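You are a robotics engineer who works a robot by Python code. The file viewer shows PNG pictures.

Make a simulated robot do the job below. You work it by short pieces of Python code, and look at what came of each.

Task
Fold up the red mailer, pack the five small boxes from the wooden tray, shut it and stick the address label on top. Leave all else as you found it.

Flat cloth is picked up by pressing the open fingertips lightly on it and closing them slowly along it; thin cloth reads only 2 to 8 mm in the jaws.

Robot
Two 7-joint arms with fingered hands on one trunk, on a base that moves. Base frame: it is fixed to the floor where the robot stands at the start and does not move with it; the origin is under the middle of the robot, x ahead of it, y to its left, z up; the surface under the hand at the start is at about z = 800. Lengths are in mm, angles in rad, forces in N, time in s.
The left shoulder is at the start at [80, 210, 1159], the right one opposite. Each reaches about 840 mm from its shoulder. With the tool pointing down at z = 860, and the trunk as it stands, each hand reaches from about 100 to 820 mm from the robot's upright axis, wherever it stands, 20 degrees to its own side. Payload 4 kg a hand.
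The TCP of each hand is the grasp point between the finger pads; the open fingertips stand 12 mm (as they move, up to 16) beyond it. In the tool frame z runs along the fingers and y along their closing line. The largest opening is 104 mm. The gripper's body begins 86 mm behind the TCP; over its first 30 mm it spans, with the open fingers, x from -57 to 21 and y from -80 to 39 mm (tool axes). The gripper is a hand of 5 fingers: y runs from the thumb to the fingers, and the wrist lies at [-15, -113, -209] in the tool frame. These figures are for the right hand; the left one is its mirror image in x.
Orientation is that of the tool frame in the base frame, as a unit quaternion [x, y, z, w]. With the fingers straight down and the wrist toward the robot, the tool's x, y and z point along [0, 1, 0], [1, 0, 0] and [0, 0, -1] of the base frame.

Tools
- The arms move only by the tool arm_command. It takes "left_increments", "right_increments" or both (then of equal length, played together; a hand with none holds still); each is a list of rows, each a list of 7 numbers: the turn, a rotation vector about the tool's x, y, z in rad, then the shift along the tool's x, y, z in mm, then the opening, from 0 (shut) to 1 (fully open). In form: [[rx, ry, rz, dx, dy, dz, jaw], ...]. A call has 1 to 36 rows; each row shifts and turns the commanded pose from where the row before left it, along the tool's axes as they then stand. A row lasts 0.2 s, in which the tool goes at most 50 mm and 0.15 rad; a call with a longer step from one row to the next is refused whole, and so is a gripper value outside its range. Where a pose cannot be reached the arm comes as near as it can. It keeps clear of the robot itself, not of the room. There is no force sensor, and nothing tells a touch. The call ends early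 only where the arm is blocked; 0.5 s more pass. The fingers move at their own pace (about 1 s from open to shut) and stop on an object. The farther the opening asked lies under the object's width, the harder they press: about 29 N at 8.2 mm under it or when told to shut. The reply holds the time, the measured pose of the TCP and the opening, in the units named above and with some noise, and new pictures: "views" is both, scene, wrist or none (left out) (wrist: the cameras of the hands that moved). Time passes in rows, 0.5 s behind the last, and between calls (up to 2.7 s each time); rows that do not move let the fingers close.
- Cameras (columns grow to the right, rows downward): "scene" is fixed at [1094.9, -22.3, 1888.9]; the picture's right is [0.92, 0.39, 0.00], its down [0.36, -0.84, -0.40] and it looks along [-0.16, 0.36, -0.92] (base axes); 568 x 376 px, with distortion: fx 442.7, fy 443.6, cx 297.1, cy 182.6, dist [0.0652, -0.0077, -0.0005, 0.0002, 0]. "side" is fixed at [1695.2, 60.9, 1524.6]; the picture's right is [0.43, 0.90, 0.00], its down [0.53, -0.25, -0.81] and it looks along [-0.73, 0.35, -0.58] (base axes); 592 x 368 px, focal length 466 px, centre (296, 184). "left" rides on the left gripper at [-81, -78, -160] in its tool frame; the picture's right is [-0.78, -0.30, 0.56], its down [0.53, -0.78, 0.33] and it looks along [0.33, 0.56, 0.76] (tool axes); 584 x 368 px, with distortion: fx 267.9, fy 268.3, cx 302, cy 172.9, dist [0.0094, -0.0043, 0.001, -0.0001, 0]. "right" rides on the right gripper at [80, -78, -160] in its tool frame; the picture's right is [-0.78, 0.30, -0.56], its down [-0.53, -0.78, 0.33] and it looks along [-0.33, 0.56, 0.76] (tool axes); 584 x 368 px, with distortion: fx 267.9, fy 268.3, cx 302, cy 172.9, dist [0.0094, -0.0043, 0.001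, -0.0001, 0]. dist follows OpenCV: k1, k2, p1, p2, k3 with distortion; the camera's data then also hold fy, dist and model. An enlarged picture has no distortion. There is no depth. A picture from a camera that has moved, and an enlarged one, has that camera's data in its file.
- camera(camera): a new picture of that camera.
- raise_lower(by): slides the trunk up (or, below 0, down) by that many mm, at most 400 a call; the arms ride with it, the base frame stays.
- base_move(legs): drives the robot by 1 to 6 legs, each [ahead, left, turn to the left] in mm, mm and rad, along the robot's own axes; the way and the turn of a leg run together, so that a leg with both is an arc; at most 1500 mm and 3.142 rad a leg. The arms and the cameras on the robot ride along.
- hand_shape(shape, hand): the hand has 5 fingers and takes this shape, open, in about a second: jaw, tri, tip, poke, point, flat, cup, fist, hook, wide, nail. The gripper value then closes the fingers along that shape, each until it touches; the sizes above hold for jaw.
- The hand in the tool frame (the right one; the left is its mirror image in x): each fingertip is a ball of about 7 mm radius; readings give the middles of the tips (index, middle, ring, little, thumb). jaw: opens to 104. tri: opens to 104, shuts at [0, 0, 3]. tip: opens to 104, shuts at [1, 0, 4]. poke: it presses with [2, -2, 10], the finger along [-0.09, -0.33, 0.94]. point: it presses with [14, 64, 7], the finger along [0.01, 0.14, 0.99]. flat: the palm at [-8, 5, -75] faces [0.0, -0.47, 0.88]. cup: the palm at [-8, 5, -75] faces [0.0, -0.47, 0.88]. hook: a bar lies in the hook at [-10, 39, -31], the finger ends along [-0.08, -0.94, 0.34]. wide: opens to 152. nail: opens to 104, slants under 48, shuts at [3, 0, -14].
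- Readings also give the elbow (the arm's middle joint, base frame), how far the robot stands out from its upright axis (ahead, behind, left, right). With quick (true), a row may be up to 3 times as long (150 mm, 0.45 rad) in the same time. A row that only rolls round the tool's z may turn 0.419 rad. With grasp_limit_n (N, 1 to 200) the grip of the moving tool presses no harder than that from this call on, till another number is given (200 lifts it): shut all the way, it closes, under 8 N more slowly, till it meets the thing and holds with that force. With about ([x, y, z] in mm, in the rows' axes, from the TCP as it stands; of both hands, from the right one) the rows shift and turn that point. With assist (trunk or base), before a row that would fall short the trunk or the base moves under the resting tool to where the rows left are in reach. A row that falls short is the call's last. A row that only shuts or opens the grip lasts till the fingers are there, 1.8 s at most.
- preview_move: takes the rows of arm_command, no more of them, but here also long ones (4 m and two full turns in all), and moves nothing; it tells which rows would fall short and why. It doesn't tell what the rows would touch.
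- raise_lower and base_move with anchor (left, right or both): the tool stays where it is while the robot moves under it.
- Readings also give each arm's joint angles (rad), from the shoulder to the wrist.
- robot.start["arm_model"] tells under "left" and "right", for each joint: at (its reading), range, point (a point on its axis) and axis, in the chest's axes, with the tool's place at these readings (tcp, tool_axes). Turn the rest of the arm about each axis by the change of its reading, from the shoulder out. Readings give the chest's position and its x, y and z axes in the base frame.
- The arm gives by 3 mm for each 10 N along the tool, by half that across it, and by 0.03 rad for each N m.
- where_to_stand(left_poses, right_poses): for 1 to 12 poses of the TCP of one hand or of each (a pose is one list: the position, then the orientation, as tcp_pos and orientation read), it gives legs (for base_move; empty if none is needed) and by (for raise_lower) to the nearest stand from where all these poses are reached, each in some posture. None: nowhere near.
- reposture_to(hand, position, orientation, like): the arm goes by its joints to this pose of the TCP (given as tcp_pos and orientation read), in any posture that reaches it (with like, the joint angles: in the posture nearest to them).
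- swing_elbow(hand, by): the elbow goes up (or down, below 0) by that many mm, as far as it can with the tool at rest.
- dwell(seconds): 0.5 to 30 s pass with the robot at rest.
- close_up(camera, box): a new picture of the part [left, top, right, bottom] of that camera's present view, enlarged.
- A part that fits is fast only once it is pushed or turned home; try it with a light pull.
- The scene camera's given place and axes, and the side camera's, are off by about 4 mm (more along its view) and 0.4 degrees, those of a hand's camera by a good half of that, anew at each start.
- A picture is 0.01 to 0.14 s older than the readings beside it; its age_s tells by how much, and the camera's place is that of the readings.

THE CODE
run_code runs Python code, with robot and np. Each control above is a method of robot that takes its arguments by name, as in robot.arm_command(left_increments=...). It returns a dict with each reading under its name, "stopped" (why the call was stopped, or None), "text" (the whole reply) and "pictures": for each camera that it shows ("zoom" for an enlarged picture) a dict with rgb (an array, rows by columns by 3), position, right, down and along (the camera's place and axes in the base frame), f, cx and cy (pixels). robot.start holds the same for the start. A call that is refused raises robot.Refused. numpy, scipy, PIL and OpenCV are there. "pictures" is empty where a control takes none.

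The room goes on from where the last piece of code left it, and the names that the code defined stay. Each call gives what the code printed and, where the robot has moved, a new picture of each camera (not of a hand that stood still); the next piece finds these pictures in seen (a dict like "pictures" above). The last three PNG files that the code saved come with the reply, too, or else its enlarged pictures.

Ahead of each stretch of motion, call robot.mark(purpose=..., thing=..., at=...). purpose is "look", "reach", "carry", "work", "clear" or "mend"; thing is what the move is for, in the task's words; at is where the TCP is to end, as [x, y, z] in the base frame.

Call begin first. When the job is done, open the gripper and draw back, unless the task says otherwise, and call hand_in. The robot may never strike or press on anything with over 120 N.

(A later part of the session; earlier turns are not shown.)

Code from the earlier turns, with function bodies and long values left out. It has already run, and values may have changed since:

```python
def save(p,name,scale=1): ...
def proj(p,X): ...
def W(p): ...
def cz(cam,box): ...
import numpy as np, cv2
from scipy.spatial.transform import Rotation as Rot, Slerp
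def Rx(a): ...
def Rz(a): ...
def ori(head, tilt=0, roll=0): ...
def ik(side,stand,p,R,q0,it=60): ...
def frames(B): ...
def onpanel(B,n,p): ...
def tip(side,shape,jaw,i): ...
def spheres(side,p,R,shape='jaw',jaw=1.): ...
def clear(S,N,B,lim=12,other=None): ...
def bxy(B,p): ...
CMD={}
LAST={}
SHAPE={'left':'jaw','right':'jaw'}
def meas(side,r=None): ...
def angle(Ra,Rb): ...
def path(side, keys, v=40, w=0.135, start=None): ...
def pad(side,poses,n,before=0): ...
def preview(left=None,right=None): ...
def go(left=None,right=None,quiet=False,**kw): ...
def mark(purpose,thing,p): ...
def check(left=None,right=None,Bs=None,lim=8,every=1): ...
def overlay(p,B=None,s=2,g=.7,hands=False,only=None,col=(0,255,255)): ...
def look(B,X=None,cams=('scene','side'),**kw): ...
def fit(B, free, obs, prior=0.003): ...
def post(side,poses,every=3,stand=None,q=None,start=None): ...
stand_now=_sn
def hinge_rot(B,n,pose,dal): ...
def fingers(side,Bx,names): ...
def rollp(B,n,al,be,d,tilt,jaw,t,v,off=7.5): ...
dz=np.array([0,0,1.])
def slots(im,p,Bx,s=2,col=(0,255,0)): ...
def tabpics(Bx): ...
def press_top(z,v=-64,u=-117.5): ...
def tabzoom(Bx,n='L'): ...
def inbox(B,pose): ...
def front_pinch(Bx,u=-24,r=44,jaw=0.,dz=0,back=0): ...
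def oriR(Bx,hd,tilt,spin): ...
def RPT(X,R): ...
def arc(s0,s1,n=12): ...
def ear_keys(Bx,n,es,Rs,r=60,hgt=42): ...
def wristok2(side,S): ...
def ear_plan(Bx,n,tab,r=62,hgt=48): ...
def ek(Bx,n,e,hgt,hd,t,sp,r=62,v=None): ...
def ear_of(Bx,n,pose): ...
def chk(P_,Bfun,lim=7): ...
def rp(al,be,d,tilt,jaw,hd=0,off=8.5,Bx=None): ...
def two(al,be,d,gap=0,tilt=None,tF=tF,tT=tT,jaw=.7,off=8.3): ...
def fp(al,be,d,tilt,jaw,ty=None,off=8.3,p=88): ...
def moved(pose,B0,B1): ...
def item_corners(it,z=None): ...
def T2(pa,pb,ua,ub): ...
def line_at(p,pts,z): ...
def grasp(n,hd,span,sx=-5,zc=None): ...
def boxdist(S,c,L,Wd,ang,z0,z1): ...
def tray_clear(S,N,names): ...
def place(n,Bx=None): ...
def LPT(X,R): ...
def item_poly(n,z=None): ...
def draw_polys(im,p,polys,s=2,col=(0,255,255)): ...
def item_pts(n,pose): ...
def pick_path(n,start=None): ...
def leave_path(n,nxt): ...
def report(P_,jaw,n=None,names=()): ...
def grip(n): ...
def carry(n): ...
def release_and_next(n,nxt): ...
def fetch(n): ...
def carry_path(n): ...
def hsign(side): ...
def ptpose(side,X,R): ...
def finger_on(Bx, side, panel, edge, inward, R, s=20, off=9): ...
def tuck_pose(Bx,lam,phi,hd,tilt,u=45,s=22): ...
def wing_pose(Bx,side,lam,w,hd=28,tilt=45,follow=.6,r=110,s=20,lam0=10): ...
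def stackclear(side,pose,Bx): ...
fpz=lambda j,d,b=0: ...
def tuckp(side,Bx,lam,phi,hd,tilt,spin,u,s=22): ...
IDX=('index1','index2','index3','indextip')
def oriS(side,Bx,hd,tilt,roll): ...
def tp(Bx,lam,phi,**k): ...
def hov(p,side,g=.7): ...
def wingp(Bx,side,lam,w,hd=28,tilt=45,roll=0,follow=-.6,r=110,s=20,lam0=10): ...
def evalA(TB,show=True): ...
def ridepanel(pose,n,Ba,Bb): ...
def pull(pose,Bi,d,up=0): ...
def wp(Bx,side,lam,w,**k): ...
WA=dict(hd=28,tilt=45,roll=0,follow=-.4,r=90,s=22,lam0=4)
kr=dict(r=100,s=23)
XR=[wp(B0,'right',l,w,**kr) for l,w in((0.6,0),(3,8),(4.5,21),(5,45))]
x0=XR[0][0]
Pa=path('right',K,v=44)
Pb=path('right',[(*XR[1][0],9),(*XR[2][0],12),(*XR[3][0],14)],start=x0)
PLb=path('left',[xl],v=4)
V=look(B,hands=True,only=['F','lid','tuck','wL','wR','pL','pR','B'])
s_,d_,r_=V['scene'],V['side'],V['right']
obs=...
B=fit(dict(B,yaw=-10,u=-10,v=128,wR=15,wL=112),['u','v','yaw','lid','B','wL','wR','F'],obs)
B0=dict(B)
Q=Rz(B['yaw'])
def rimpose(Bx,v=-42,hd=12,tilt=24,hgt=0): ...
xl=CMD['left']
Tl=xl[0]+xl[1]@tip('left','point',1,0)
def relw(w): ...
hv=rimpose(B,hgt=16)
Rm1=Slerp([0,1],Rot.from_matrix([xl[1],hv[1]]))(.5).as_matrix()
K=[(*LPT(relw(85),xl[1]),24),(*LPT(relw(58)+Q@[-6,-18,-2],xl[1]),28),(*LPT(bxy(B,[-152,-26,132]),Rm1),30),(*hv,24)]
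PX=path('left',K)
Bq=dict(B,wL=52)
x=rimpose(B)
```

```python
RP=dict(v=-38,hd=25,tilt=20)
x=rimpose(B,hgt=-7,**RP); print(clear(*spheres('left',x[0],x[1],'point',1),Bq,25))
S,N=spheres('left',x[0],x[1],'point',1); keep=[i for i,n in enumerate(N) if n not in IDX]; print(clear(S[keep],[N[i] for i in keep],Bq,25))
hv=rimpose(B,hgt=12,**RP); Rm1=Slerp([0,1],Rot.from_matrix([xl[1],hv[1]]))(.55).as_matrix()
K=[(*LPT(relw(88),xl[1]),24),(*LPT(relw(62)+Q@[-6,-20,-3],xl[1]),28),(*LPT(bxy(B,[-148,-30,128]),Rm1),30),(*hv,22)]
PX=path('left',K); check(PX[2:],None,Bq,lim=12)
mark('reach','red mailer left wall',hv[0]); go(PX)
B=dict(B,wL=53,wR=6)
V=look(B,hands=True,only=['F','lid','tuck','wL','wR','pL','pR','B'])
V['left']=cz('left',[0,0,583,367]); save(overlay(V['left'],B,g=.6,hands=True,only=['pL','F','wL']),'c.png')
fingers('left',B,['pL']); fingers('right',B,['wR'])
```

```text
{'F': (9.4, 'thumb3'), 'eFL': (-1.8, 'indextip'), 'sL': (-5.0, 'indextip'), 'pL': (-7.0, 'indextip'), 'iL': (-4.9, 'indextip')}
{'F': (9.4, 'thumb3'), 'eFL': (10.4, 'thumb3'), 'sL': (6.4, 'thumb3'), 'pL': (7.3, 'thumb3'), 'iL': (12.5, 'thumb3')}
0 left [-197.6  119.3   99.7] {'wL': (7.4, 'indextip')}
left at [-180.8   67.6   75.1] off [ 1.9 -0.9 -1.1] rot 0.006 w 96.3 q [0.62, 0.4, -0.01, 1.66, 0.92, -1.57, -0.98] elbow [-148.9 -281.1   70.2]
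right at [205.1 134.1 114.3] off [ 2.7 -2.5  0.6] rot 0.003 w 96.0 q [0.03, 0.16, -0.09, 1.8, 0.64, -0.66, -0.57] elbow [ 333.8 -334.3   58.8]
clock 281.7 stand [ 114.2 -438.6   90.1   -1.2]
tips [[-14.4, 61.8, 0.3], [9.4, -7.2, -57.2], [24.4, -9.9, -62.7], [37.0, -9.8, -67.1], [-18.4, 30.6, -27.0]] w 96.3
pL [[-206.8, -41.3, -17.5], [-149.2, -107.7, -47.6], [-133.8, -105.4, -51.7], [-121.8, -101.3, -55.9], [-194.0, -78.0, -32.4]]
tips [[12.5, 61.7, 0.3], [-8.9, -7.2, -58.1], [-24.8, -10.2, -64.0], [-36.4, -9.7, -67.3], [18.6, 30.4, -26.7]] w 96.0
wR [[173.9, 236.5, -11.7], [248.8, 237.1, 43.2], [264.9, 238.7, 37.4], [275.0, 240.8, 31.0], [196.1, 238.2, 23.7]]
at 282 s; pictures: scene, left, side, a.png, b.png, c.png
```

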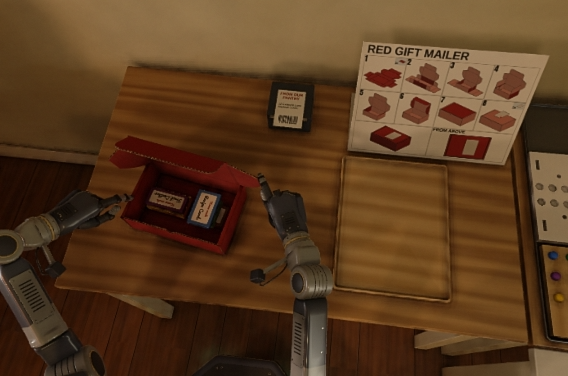

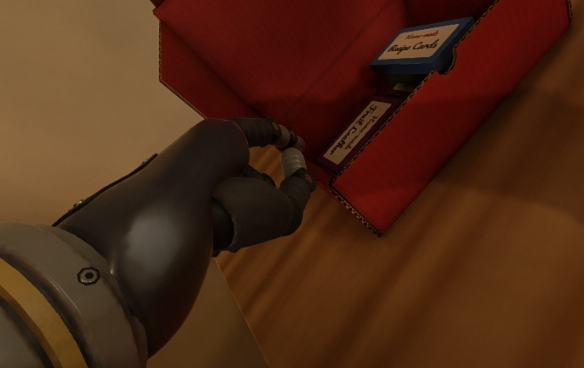

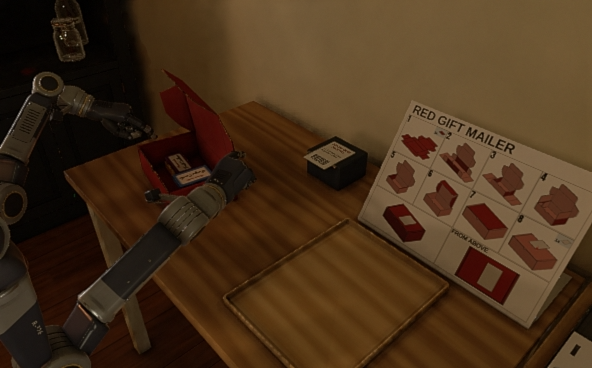

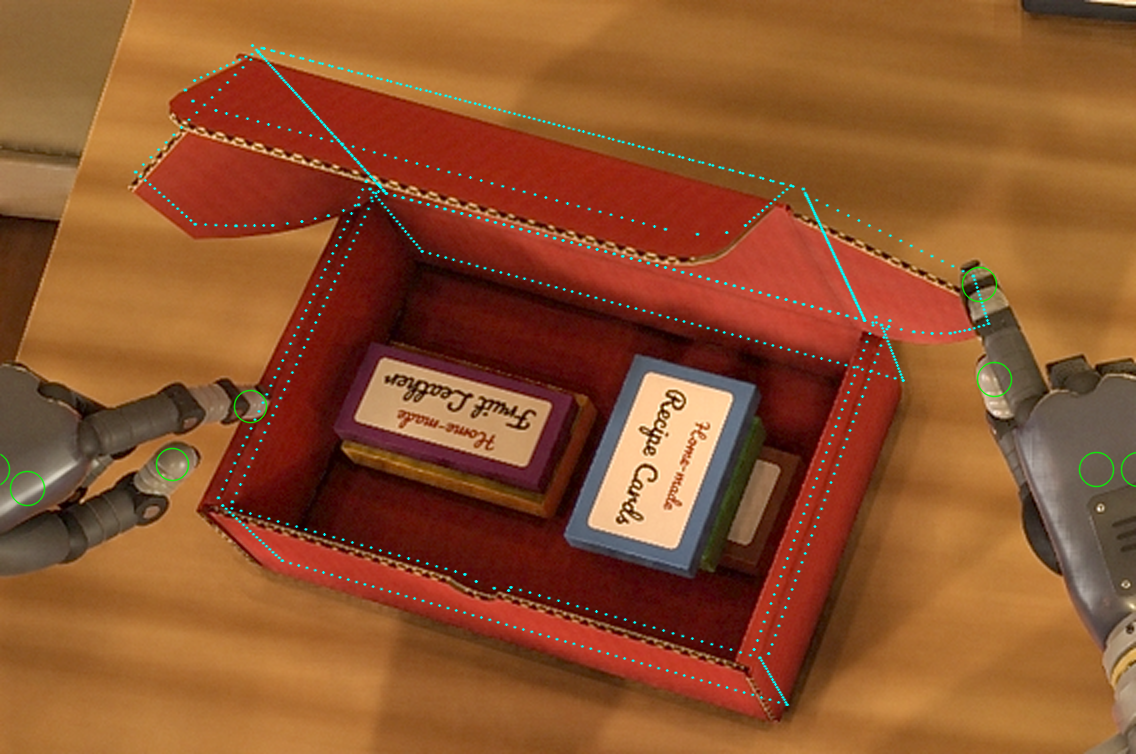

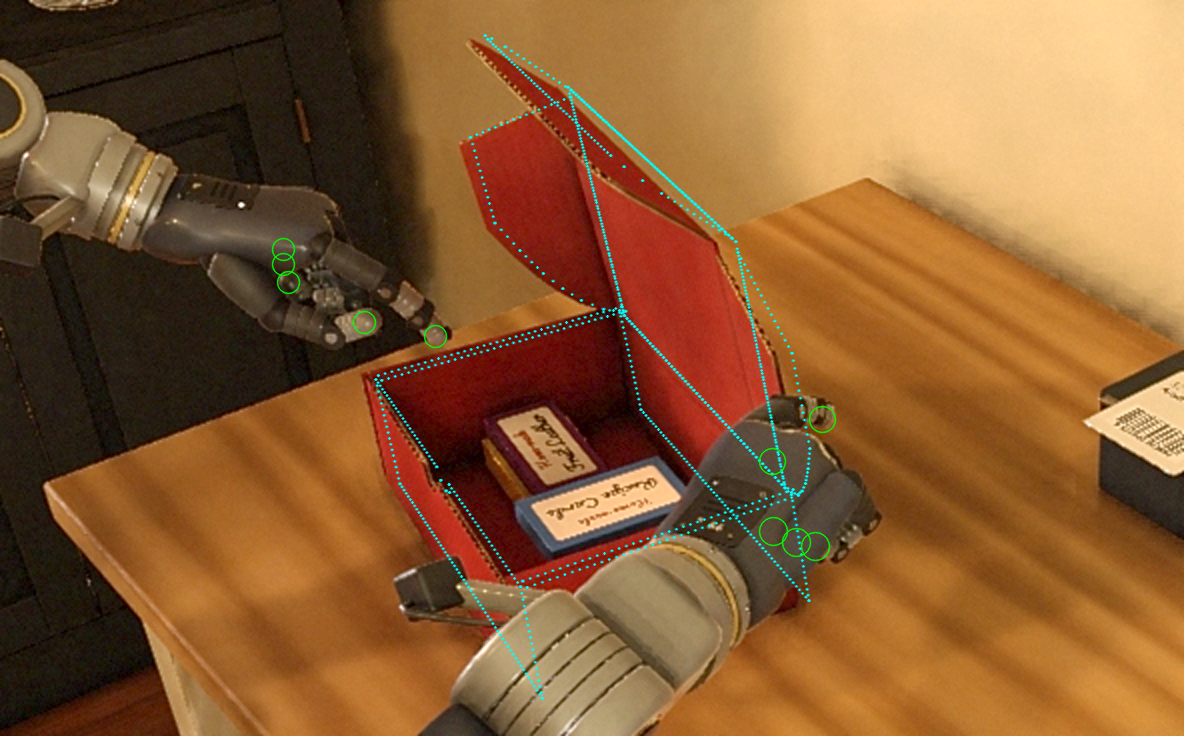

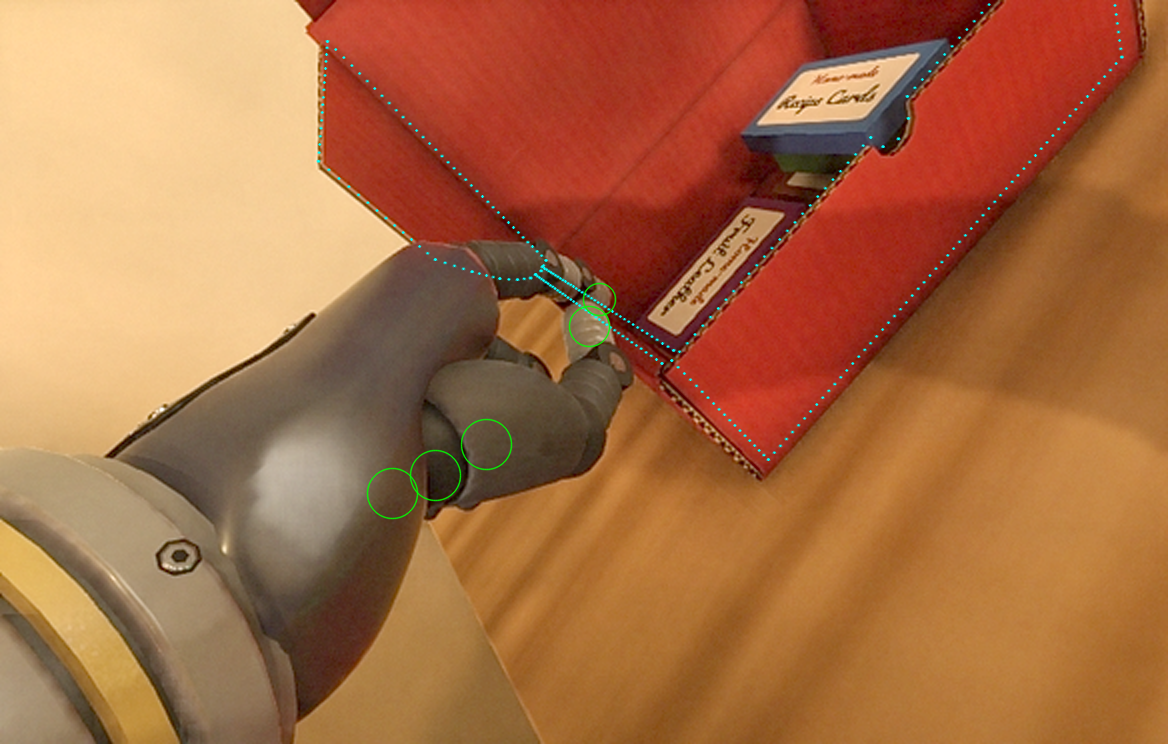

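```python
s_,d_,l_=V['scene'],V['side'],V['left']
obs=[(s_,'wL',(-182,287),(132,188)),(s_,'wL',(-182,228),(195,237)),(s_,'lid',(114.5,317.3),(786,207)),(s_,'lid',(-114.5,317.3),(239,56)),(s_,'F',(-122.3,-158),(211,509)),(s_,'F',(0,-147.5),(474,595)),(s_,'F',(122.3,-158),(748,669)),(s_,'base',(125.3,-83),(779,720)),
     (d_,'wL',(-182,287),(460,143)),(d_,'lid',(114.5,317.3),(714,241)),(d_,'F',(-122.3,-158),(367,378)),
     (l_,'wL',(-182,287),(320,168)),(l_,'lid',(-114.5,317.3),(308,30)),(l_,'base',(-125.3,-83),(762,479)),(l_,'F',(-122.3,-158),(665,374)),(l_,'base',(125.3,-83),(1143,55))]
B=fit(dict(B),['u','v','yaw','lid','B','wL','F'],obs); fingers('left',B,['pL']); fingers('right',B,['wR'])
save(overlay(l_,B,g=.6,hands=True,only=['pL','F','wL','sL']),'a.png'); save(overlay(s_,B,hands=True,only=['pL','F','wL','wR','lid']),'b.png')
```

```text
{'u': -14.0, 'v': 122.7, 'yaw': -10.6, 'lid': 5.6, 'B': 91.7, 'wL': 56.8, 'F': 89.9} res mm [0.8 1.4 0.7 0.2 1.  2.1 2.  1.2 0.1 2.2 0.7 1.4 0.9 0.7 0.8 1. ]
tips [[-14.4, 61.8, 0.3], [9.4, -7.2, -57.2], [24.4, -9.9, -62.7], [37.0, -9.8, -67.1], [-18.4, 30.6, -27.0]] w 96.3
pL [[-211.1, -37.9, -17.5], [-154.4, -105.1, -47.6], [-138.9, -103.0, -51.7], [-126.8, -99.0, -55.9], [-198.7, -74.8, -32.4]]
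tips [[12.5, 61.7, 0.3], [-8.9, -7.2, -58.1], [-24.8, -10.2, -64.0], [-36.4, -9.7, -67.3], [18.6, 30.4, -26.7]] w 96.0
wR [[175.8, 235.5, -19.0], [251.4, 238.1, 34.7], [267.5, 239.6, 28.7], [277.4, 241.4, 22.1], [198.5, 238.5, 15.9]]
at 282 s; pictures: a.png, b.png
```

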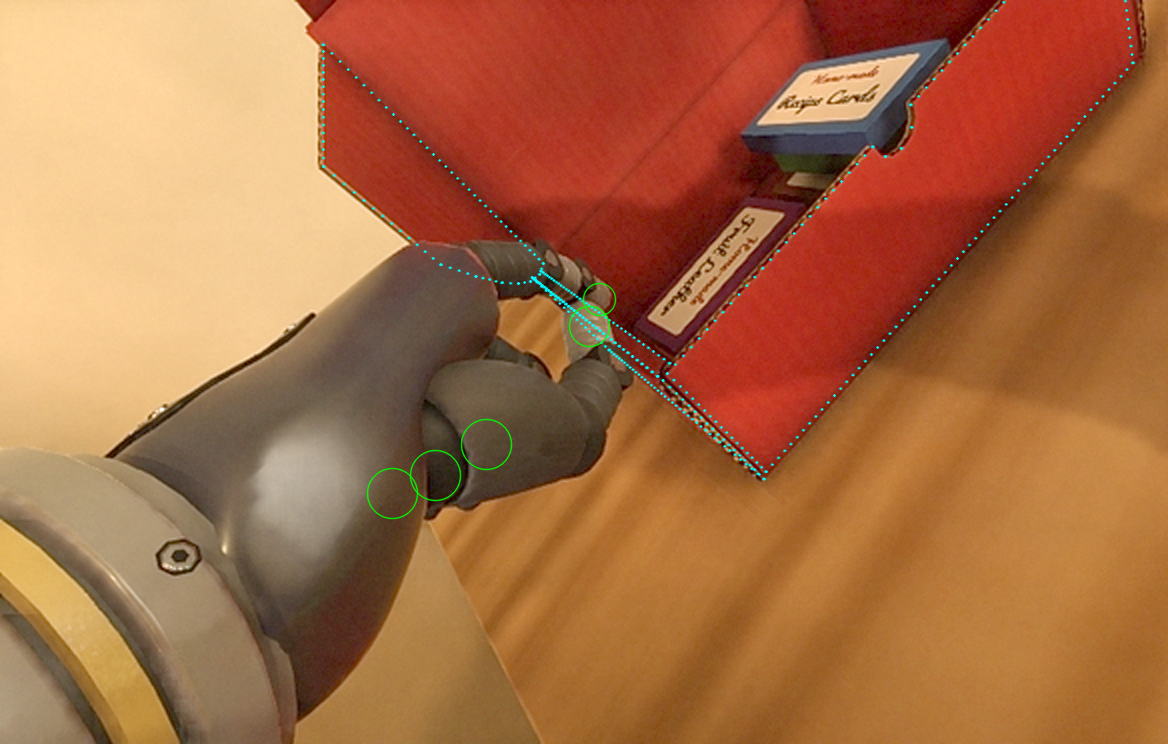

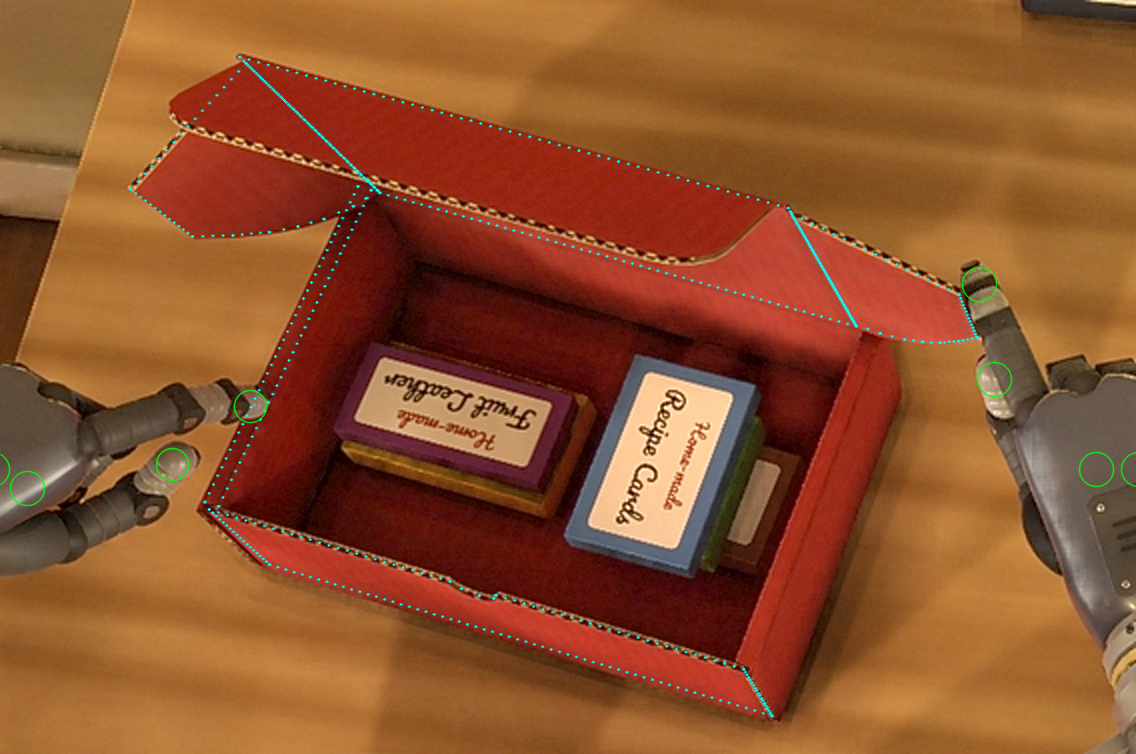

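```python
B['wR']=6; B0=dict(B); Q=Rz(B['yaw'])
pm,Rm=meas('left'); Tm=pm+Rm@np.array(LAST['left_fingertips'][0]); tgt=onpanel(B,'pL',(-205,-38,-1.5))+dz*7
c=CMD['left']; d=tgt-Tm; d[:2]+=.6*(pm-c[0])[:2]; d[2]+=(pm-c[0])[2]; print(d)
PLp=[(c[0]+d*[.8,.8,.35],c[1],1.),(c[0]+d,c[1],1.),(c[0]+d-dz*4.5,c[1],1.),(c[0]+d-dz*8,c[1],1.)]
mark('work','red mailer left wall',PLp[-1][0]); go(PLp); fingers('left',B,['pL'])
kr=dict(r=95,s=23,hd=35.3)
print(wp(B0,'right',5.6,6,**kr)[0][0],CMD['right'][0],angle(wp(B0,'right',5.6,6,**kr)[0][1],CMD['right'][1]))
XR=[wp(B0,'right',l,w,**kr) for l,w in((6.5,16),(7.5,30),(8,52))]
Pb=path('right',[(*XR[0][0],8),(*XR[1][0],10),(*XR[2][0],13)])
for x,Bi in XR:
    S,N=spheres('right',x[0],x[1],'point',1); keep=[i for i,n in enumerate(N) if n not in IDX]; print(x[0],clear(S[keep],[N[i] for i in keep],Bi,22))
tl=LAST['left_fingertips'][0]; pm,Rm=meas('left'); Lx=((pm+Rm@np.array(tl))-frames(B)['pL'][1])@frames(B)['pL'][0]
if abs(Lx[0]+205.7)<4.5 and Lx[2]<-4:
    mark('work','red mailer right wing',Pb[-1][0]); go(None,Pb)
    B=dict(B0,lid=8,wR=46)
V=look(B,hands=True,only=['F','lid','tuck','wL','wR','pL','pR','B'])
V['right']=cz('right',[0,0,583,367]); save(overlay(V['right'],B,g=.6,hands=True,only=['lid','tuck','wL','wR']),'c.png')
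fingers('left',B,['pL']); fingers('right',B,['wR'])
```

```text
[ -4.9   0.5 -10.1]
left at [-187.6   69.4   60.6] off [-0.   0.4  2.5] rot 0.018 w 0.0 q [0.64, 0.39, -0.0, 1.61, 0.94, -1.54, -1.04] elbow [-148.2 -283.9   73.3]
right at [204.9 133.7 114.2] off [ 2.5 -2.8  0.5] rot 0.007 w 0.0 q [0.03, 0.16, -0.09, 1.8, 0.64, -0.66, -0.57] elbow [ 333.8 -334.3   58.8]
clock 283.0 stand [ 114.2 -438.6   90.1   -0.6]
tips [[-15.1, 65.9, -2.0], [9.4, -7.2, -57.2], [24.4, -9.9, -62.7], [37.0, -9.8, -67.1], [-18.4, 30.6, -27.0]] w 0.0
pL [[-205.7, -35.2, -7.5], [-147.1, -105.3, -32.7], [-131.6, -103.3, -36.8], [-119.5, -99.4, -40.9], [-191.5, -74.8, -18.1]]
[206.7 131.3 112.7] [202.4 136.6 113.7] 0.006358478966286628
[202.  118.8 111. ] {'wR': (17.8, 'thumbtip')}
[192.5 103.4 108.2] {'wR': (17.9, 'thumbtip')}
[173.8  86.8 104.7] {'wR': (18.9, 'thumbtip')}
left at [-186.9   70.6   61.5] off [0.6 1.6 3.4] rot 0.027 w 0.0 q [0.64, 0.39, -0.0, 1.61, 0.94, -1.54, -1.04] elbow [-148.2 -283.9   73.3]
right at [175.7  87.3 106.4] off [1.8 0.5 1.7] rot 0.007 w 95.7 q [-0.04, -0.0, -0.14, 1.93, 0.47, -0.6, -0.41] elbow [ 331.1 -384.3   56.9]
clock 284.8 stand [ 114.2 -438.6   90.1   -0.7]
tips [[-14.2, 63.0, 0.7], [9.4, -7.2, -57.2], [24.4, -9.9, -62.7], [37.0, -9.8, -67.1], [-18.4, 30.6, -27.0]] w 0.0
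pL [[-204.5, -35.1, -5.3], [-147.4, -104.4, -33.3], [-131.8, -102.3, -37.4], [-119.7, -98.6, -41.5], [-191.7, -73.6, -19.2]]
tips [[14.5, 63.0, -0.6], [-8.9, -7.2, -58.1], [-24.8, -10.2, -64.0], [-36.4, -9.7, -67.3], [18.6, 30.4, -26.7]] w 95.7
wR [[169.0, 237.0, -5.0], [262.2, 241.3, -13.7], [270.7, 242.3, -28.7], [274.1, 243.8, -40.2], [209.5, 240.5, 5.6]]
at 285 s; pictures: scene, right, left, side, a.png, b.png, c.png
```

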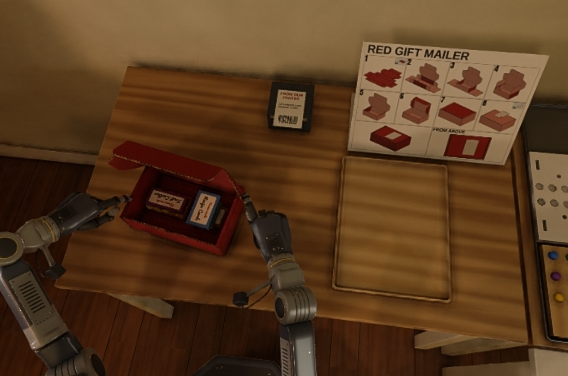

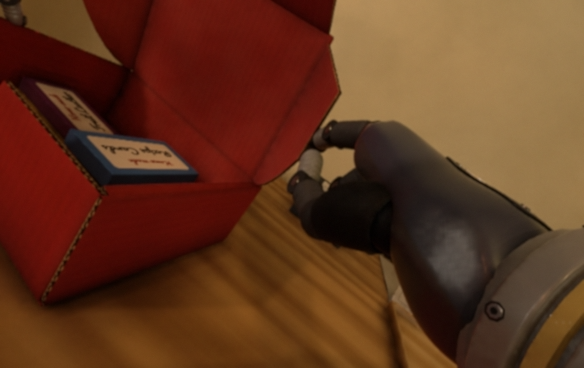

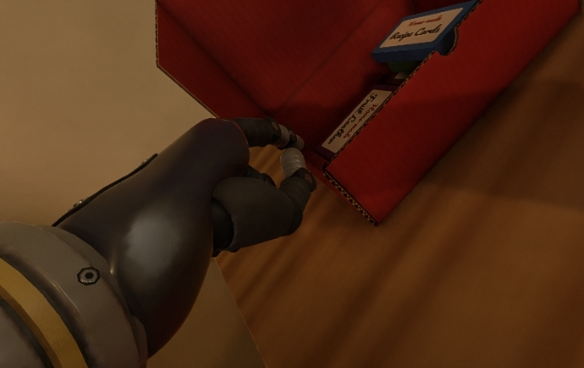

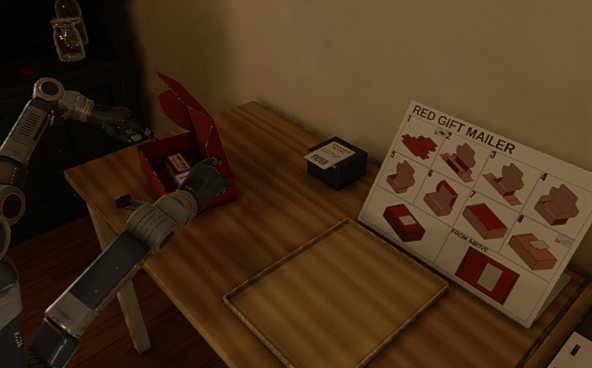

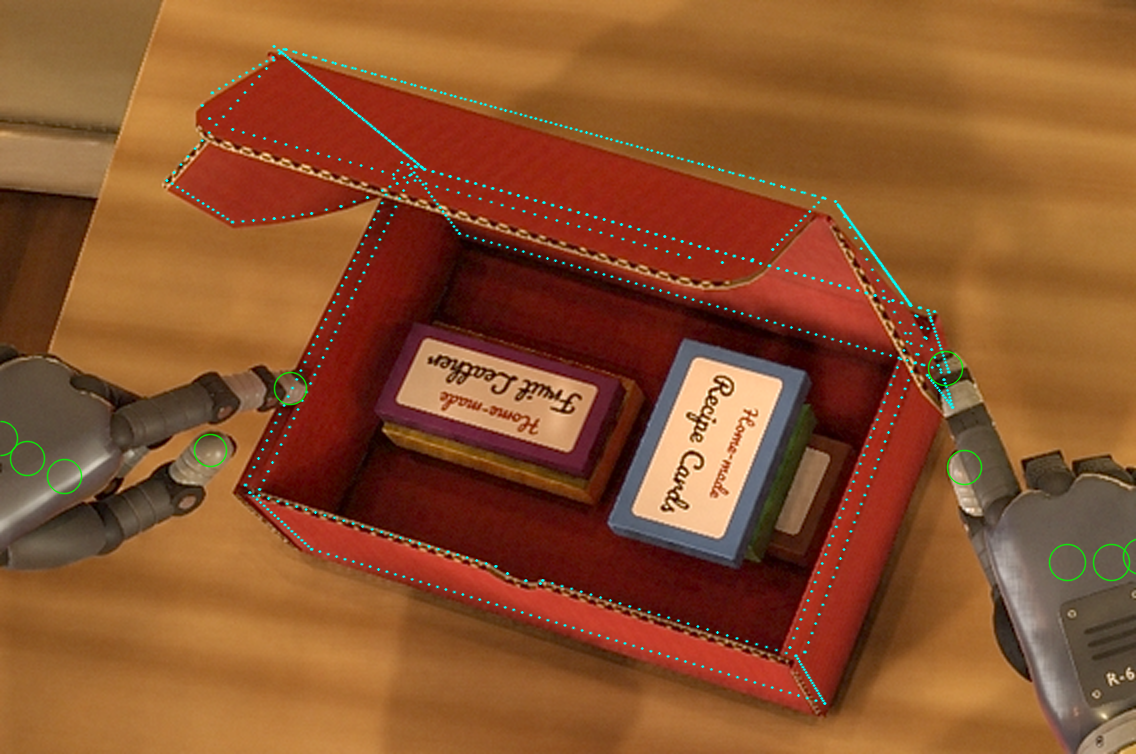

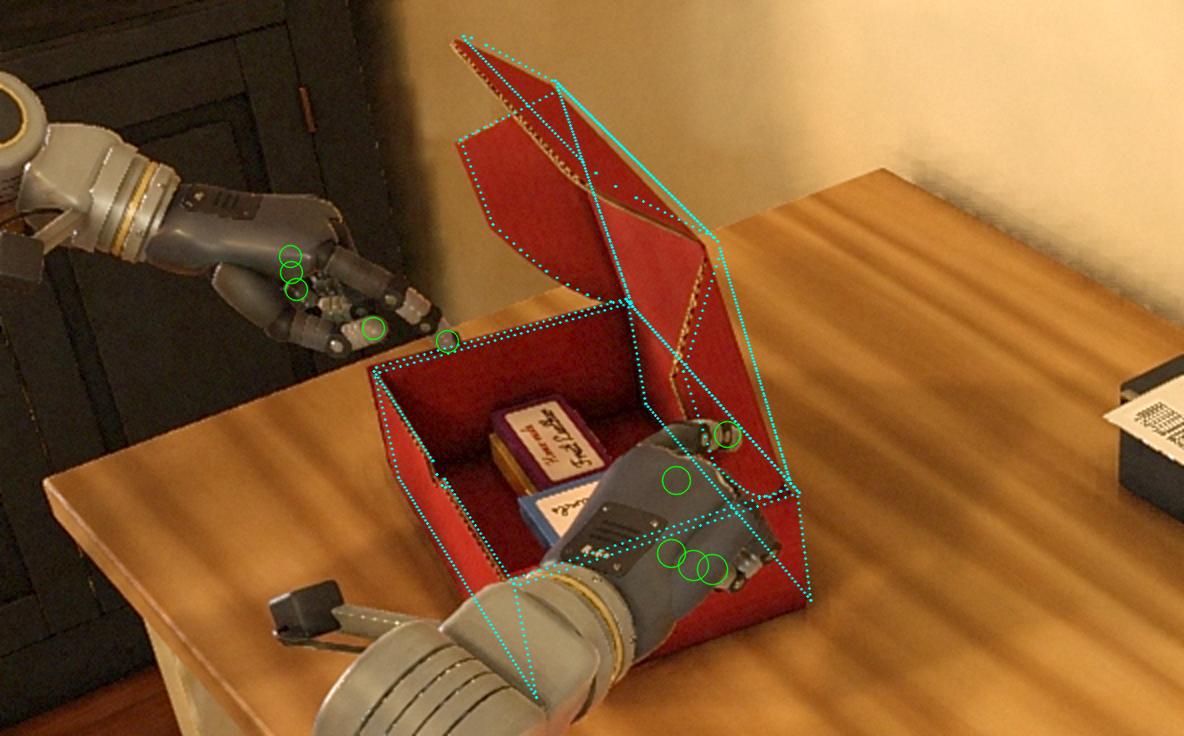

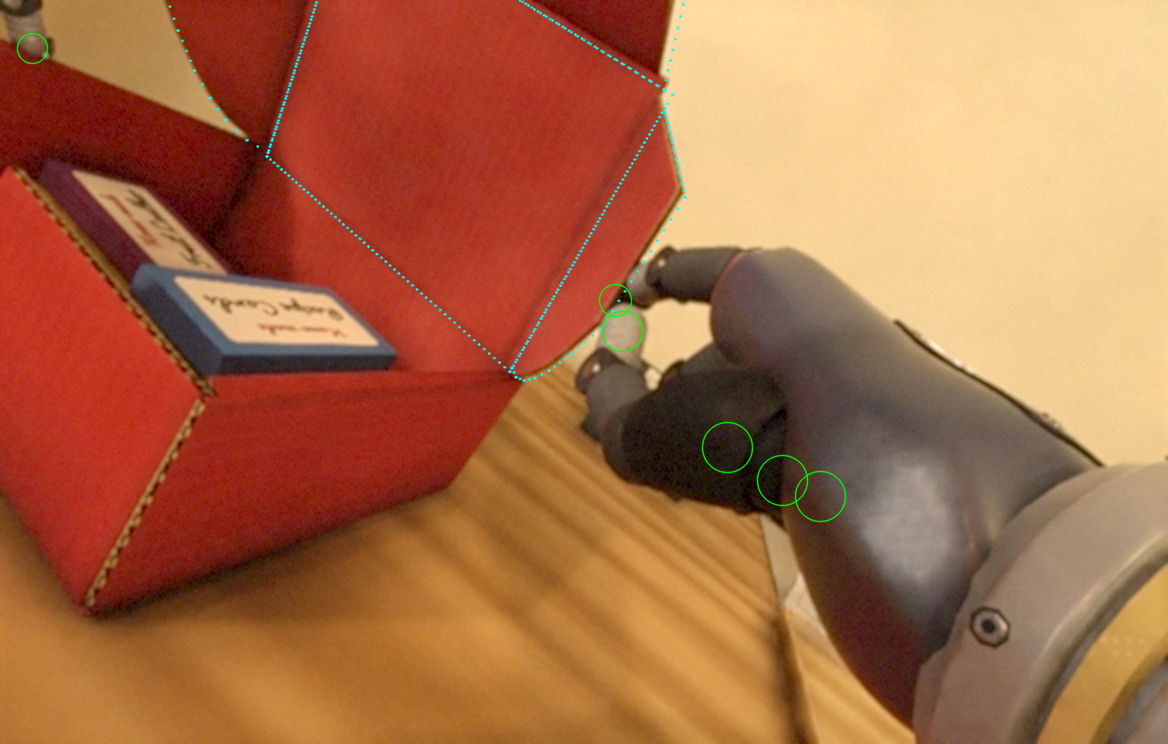

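```python
s_,d_,r_=V['scene'],V['side'],V['right']
obs=[(s_,'wL',(-182,287),(164,186)),(s_,'wL',(-182,228),(234,226)),(s_,'lid',(114.5,317.3),(827,217)),(s_,'lid',(-114.5,317.3),(271,54)),(s_,'F',(-122.3,-158),(246,491)),(s_,'F',(0,-147.5),(509,583)),(s_,'F',(122.3,-158),(789,660)),(s_,'base',(125.3,-83),(821,716)),(s_,'wR',(182,287),(913,372)),
     (d_,'wL',(-182,287),(456,141)),(d_,'lid',(114.5,317.3),(702,243)),(d_,'F',(-122.3,-158),(371,369)),(d_,'wR',(182,287),(673,380)),(d_,'base',(125.3,83),(806,605)),
     (r_,'wR',(182,287),(682,190)),(r_,'lid',(114.5,317.3),(665,80)),(r_,'base',(125.3,-83),(88,616)),(r_,'base',(125.3,83),(449,487)),(r_,'F',(122.3,-158),(209,390))]
B=fit(dict(B),['u','v','yaw','lid','B','wL','wR','F'],obs); fingers('right',B,['wR']); B0=dict(B)
kr=dict(r=96,s=23,hd=36); lam=B['lid']
print(wp(B0,'right',lam,B['wR'],**kr)[0][0],CMD['right'][0])
XR=[wp(B0,'right',l,w,**kr) for l,w in((lam-1,70),(lam-2,92),(lam-3,114))]
for x,Bi in XR:
    S,N=spheres('right',x[0],x[1],'point',1); keep=[i for i,n in enumerate(N) if n not in IDX]; print(x[0],clear(S[keep],[N[i] for i in keep],Bi,25))
Pb=path('right',[x for x,_ in XR],v=15); post('right',Pb); preview(None,Pb)
mark('work','red mailer right wing',Pb[-1][0]); go(None,Pb)
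B=dict(XR[-1][1],wR=112)
V=look(B,hands=True,only=['F','lid','tuck','wL','wR','pL','pR','B'])
V['right']=cz('right',[0,0,583,367]); save(overlay(V['right'],B,g=.6,hands=True,only=['lid','tuck','wL','wR']),'c.png')
fingers('left',B,['pL']); fingers('right',B,['wR'])
```

```text
{'u': -16.3, 'v': 121.0, 'yaw': -11.4, 'lid': 9.1, 'B': 91.7, 'wL': 58.0, 'wR': 44.8, 'F': 90.2} res mm [0.5 1.6 0.8 1.4 1.3 3.5 1.3 0.8 6.5 0.9 1.4 0.8 2.3 2.  1.9 3.2 1.6 0.8 2.6]
tips [[14.5, 63.0, -0.6], [-8.9, -7.2, -58.1], [-24.8, -10.2, -64.0], [-36.4, -9.7, -67.3], [18.6, 30.4, -26.7]] w 95.7
wR [[166.3, 236.9, -8.8], [259.6, 242.0, -16.9], [268.1, 242.9, -31.8], [271.6, 244.3, -43.3], [206.7, 240.9, 2.0]]
[176.4  85.3 105.7] [173.8  86.8 104.7]
[156.9  75.5 103.9] {'wR': (23.3, 'thumbtip')}
[137.4  74.7 104.1] {}
[118.6  81.4 105.4] {}
  right 0 [-0.06, -0.03, -0.16, 1.95, 0.39, -0.58, -0.34] elbow [ 331. -389.   59.] wrist [ 271. -121.  181.] err 0.0
  right 3 [-0.13, 0.02, -0.25, 1.9, 0.09, -0.53, -0.06] elbow [ 332. -371.   58.] wrist [ 228. -117.  180.] err 0.0
4 rows: every row is in reach
left at [-187.2   70.7   61.8] off [0.4 1.7 3.7] rot 0.027 w 96.0 q [0.64, 0.39, 0.0, 1.61, 0.94, -1.54, -1.04] elbow [-148.2 -283.9   73.3]
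right at [119.3  79.2 107.9] off [ 0.7 -2.2  2.5] rot 0.009 w 95.7 q [-0.14, 0.03, -0.25, 1.9, 0.07, -0.53, -0.03] elbow [ 337.  -374.    59.3]
clock 286.2 stand [ 114.2 -438.6   90.1   -0.6]
tips [[-14.2, 63.0, 0.7], [9.4, -7.2, -57.2], [24.4, -9.9, -62.7], [37.0, -9.8, -67.1], [-18.4, 30.6, -27.0]] w 96.0
pL [[-206.5, -34.7, -5.6], [-150.4, -104.7, -33.6], [-134.8, -102.9, -37.7], [-122.6, -99.3, -41.8], [-194.3, -73.3, -19.5]]
tips [[14.7, 61.9, 0.6], [-8.9, -7.2, -58.1], [-24.8, -10.2, -64.0], [-36.4, -9.7, -67.3], [18.6, 30.4, -26.7]] w 95.7
wR [[168.6, 238.2, -10.2], [197.1, 240.8, -99.4], [186.7, 242.0, -113.1], [177.6, 243.6, -120.8], [194.0, 241.4, -43.3]]
at 286 s; pictures: scene, right, left, side, a.png, b.png, c.png
```

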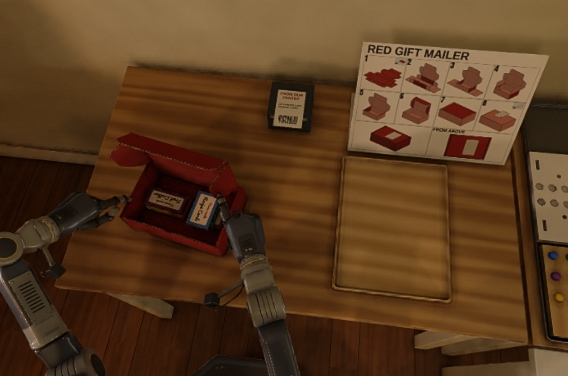

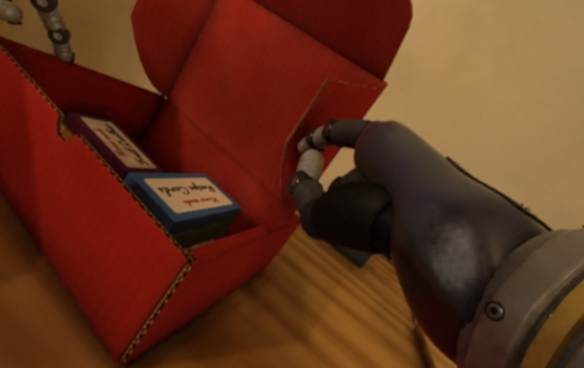

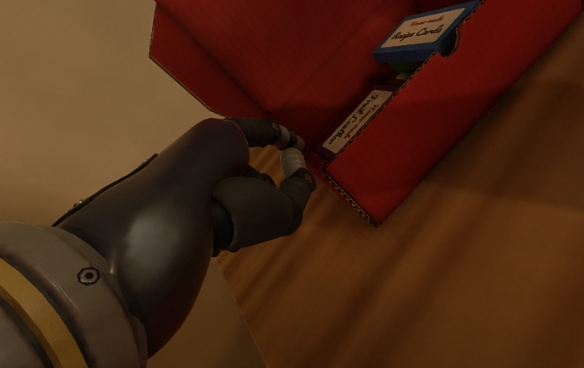

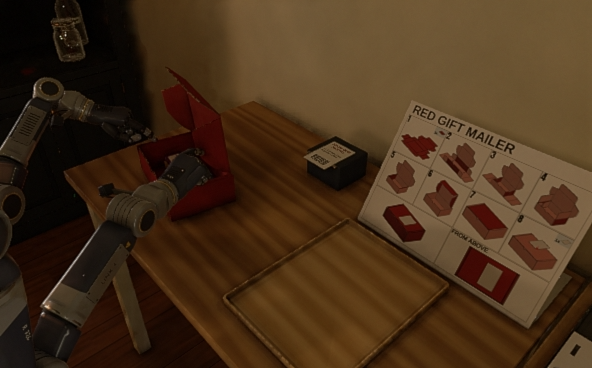

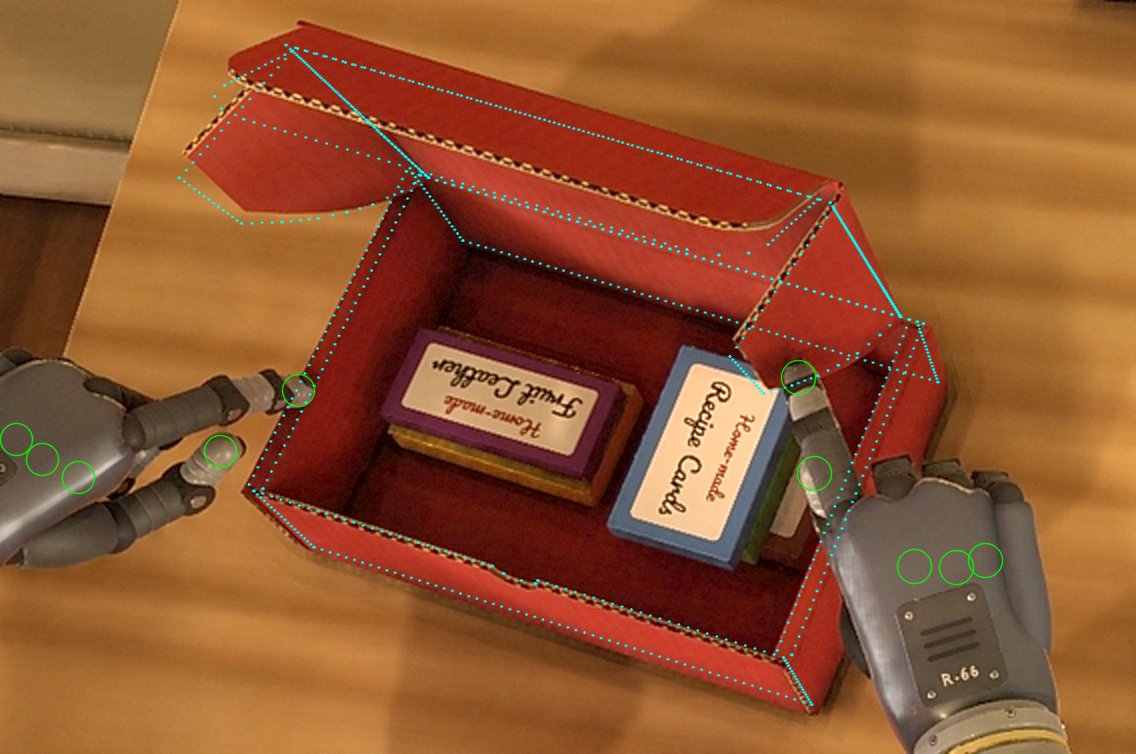

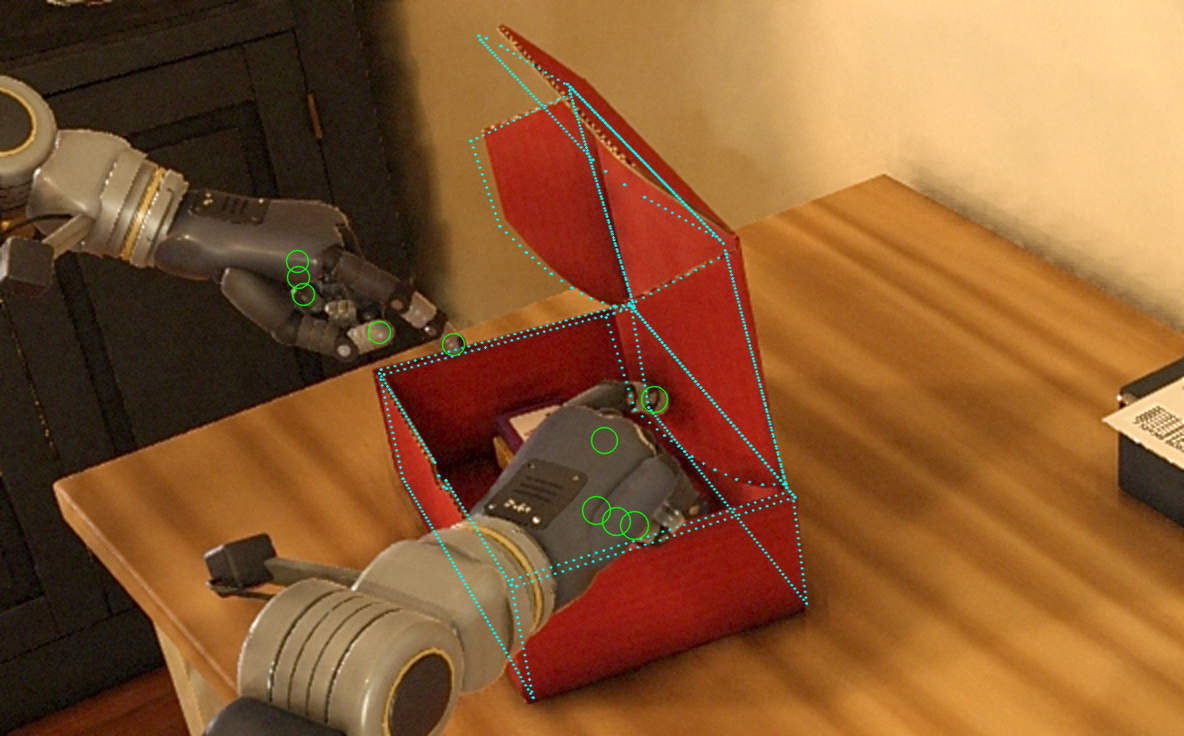

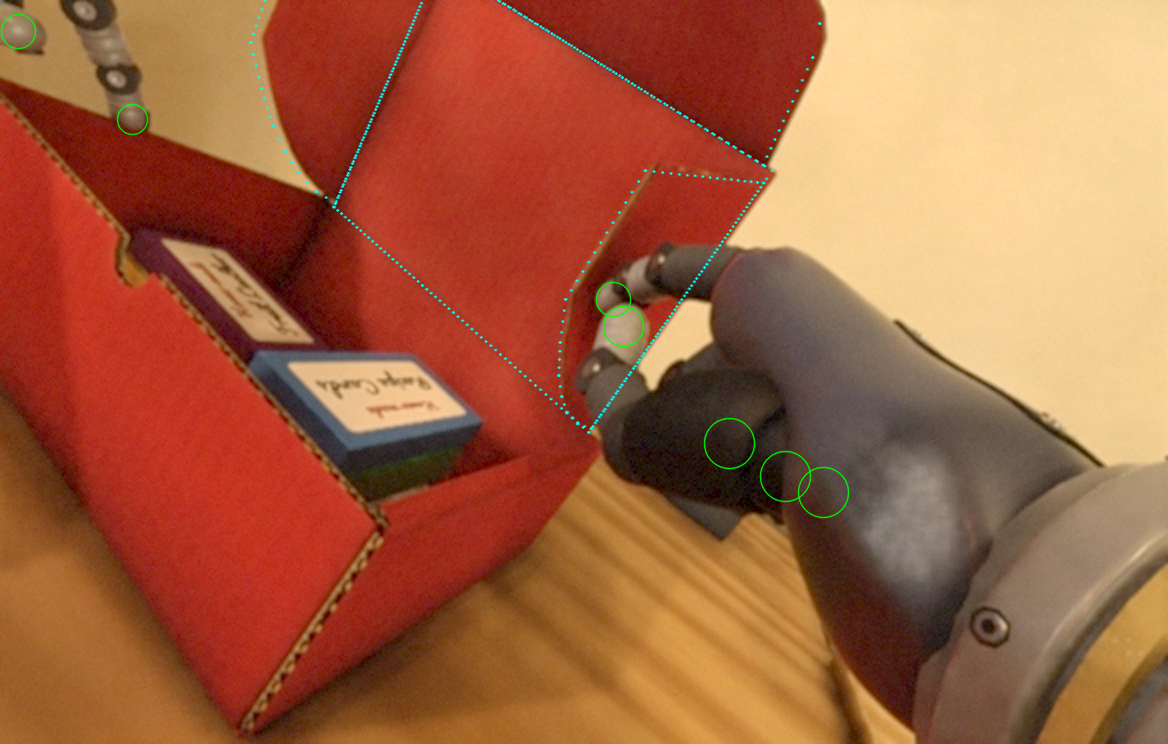

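```python
s_,d_,r_=V['scene'],V['side'],V['right']
obs=[(s_,'wL',(-182,287),(186,153)),(s_,'wL',(-182,228),(247,211)),(s_,'lid',(114.5,317.3),(840,184)),(s_,'lid',(-114.5,317.3),(299,24)),(s_,'F',(-122.3,-158),(254,491)),(s_,'F',(0,-147.5),(510,582)),(s_,'F',(122.3,-158),(782,659)),(s_,'base',(125.3,-83),(815,714)),(s_,'wR',(182,287),(736,344)),(s_,'wR',(182,228),(772,389)),
     (d_,'wL',(-182,287),(484,132)),(d_,'lid',(114.5,317.3),(736,238)),(d_,'F',(-122.3,-158),(378,371)),(d_,'base',(125.3,83),(804,606)),(d_,'base',(125.3,-83),(529,702)),
     (r_,'wR',(182,287),(655,166)),(r_,'lid',(114.5,317.3),(773,171)),(r_,'base',(125.3,-83),(241,735)),(r_,'F',(122.3,-158),(382,520))]
B=fit(dict(B),['u','v','yaw','lid','B','wL','wR','F'],obs); fingers('right',B,['wR']); B0=dict(B); Q=Rz(B['yaw'])
def theta(Bx): return 180-Bx['B']-Bx['lid']
def facep(Bx,side,lam,w,d=40,r=102,hd=48,tilt=45,follow=-.45,off=0,lam0=2):
    sg=hsign(side); n='wR' if sg>0 else 'wL'; Bi=dict(Bx,lid=lam); Bi[n]=w
    R=Rz(Bx['yaw'])@Rx((lam-lam0)*follow)@ori(90+sg*hd,tilt)
    return ptpose(side,onpanel(Bi,n,(sg*(114.5+d),158.3+r,-8.5-off)),R),Bi
def nonidx(side,x,Bi,lim=20,other=None,skip=('index3','indextip')):
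    S,N=spheres(side,x[0],x[1],SHAPE[side],x[2]); keep=[i for i,n in enumerate(N) if n not in skip]; return clear(S[keep],[N[i] for i in keep],Bi,lim,other)
print(theta(B))
for side in('left','right'):
    for l,w,d in((2,54,41),(3,97,36),(20,97,36),(35,96,36),(50,94,36),(56,93,36)):
        x,Bi=facep(B0,side,l,w,d); q,e,a,pt=ik(side,stand_now(),x[0],x[1],LAST[side+'_joint angles']); print(side,l,w,x[0],nonidx(side,x,Bi),np.round(q,1).tolist(),round(e),pt[5].round())
```

```text
{'u': -16.5, 'v': 120.2, 'yaw': -12.0, 'lid': 4.5, 'B': 90.4, 'wL': 58.3, 'wR': 110.0, 'F': 90.3} res mm [1.4 1.2 0.9 0.8 1.2 3.6 1.3 1.1 0.9 1.5 0.7 0.4 1.  2.5 1.  1.8 1.9 0.6 1.3]
tips [[14.7, 61.9, 0.6], [-8.9, -7.2, -58.1], [-24.8, -10.2, -64.0], [-36.4, -9.7, -67.3], [18.6, 30.4, -26.7]] w 95.7
wR [[172.3, 235.4, -9.4], [203.1, 235.0, -97.9], [193.1, 236.4, -111.9], [184.3, 238.3, -119.9], [198.6, 236.9, -41.9]]
85.07263146716676
left 2 54 [-195.2  187.   132.6] {'wL': (2.5, 'index2')} [0.6, 1.0, -0.1, 0.6, 1.5, -1.6, -1.6] 0 [-400.   86.  200.]
left 3 97 [-171.1  170.9  131.7] {'wL': (10.7, 'index2')} [0.6, 0.9, -0.2, 0.8, 1.5, -1.6, -1.5] 0 [-376.   70.  201.]
left 20 97 [-178.   138.4  117.9] {'wL': (10.1, 'index2')} [0.7, 0.8, -0.3, 0.9, 1.6, -1.6, -1.3] 0 [-381.   48.  205.]
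left 35 96 [-183.6  115.2  100.4] {'wL': (9.5, 'index2')} [0.8, 0.8, -0.4, 0.9, 1.6, -1.6, -1.2] 0 [-384.   36.  202.]
left 50 94 [-188.4   98.5   79.3] {'wL': (9.2, 'index2')} [0.9, 0.8, -0.5, 0.9, 1.6, -1.6, -1.2] 0 [-386.   31.  194.]
left 56 93 [-190.1   93.9   70.3] {'wL': (9.3, 'index2')} [0.9, 0.8, -0.5, 0.9, 1.5, -1.6, -1.2] 0 [-387.   32.  190.]
right 2 54 [173.9 108.7 132.6] {'wR': (2.5, 'index2')} [0.1, 0.2, -0.1, 1.8, 0.9, -0.8, -0.8] 0 [320. -67. 200.]
right 3 97 [145.4 103.8 131.7] {'wR': (10.7, 'index2')} [0.0, 0.2, -0.2, 1.8, 0.8, -0.7, -0.7] 0 [292. -71. 200.]
right 20 97 [138.5  71.2 117.9] {'wR': (10.1, 'index2')} [0.0, 0.1, -0.2, 1.9, 0.7, -0.8, -0.5] 0 [287. -94. 205.]
right 35 96 [134.2  47.8 100.4] {'wR': (9.5, 'index2')} [-0.0, 0.0, -0.1, 2.0, 0.6, -0.9, -0.4] 0 [ 285. -106.  202.]
right 50 94 [131.8  30.5  79.3] {'wR': (9.2, 'index2')} [-0.0, 0.0, -0.1, 2.0, 0.6, -0.9, -0.3] 0 [ 285. -111.  194.]
right 56 93 [131.4  25.6  70.3] {'wR': (9.3, 'index2')} [-0.0, 0.0, -0.1, 1.9, 0.6, -1.0, -0.3] 0 [ 286. -111.  190.]
at 286 s; pictures: none, as the robot has not moved
```

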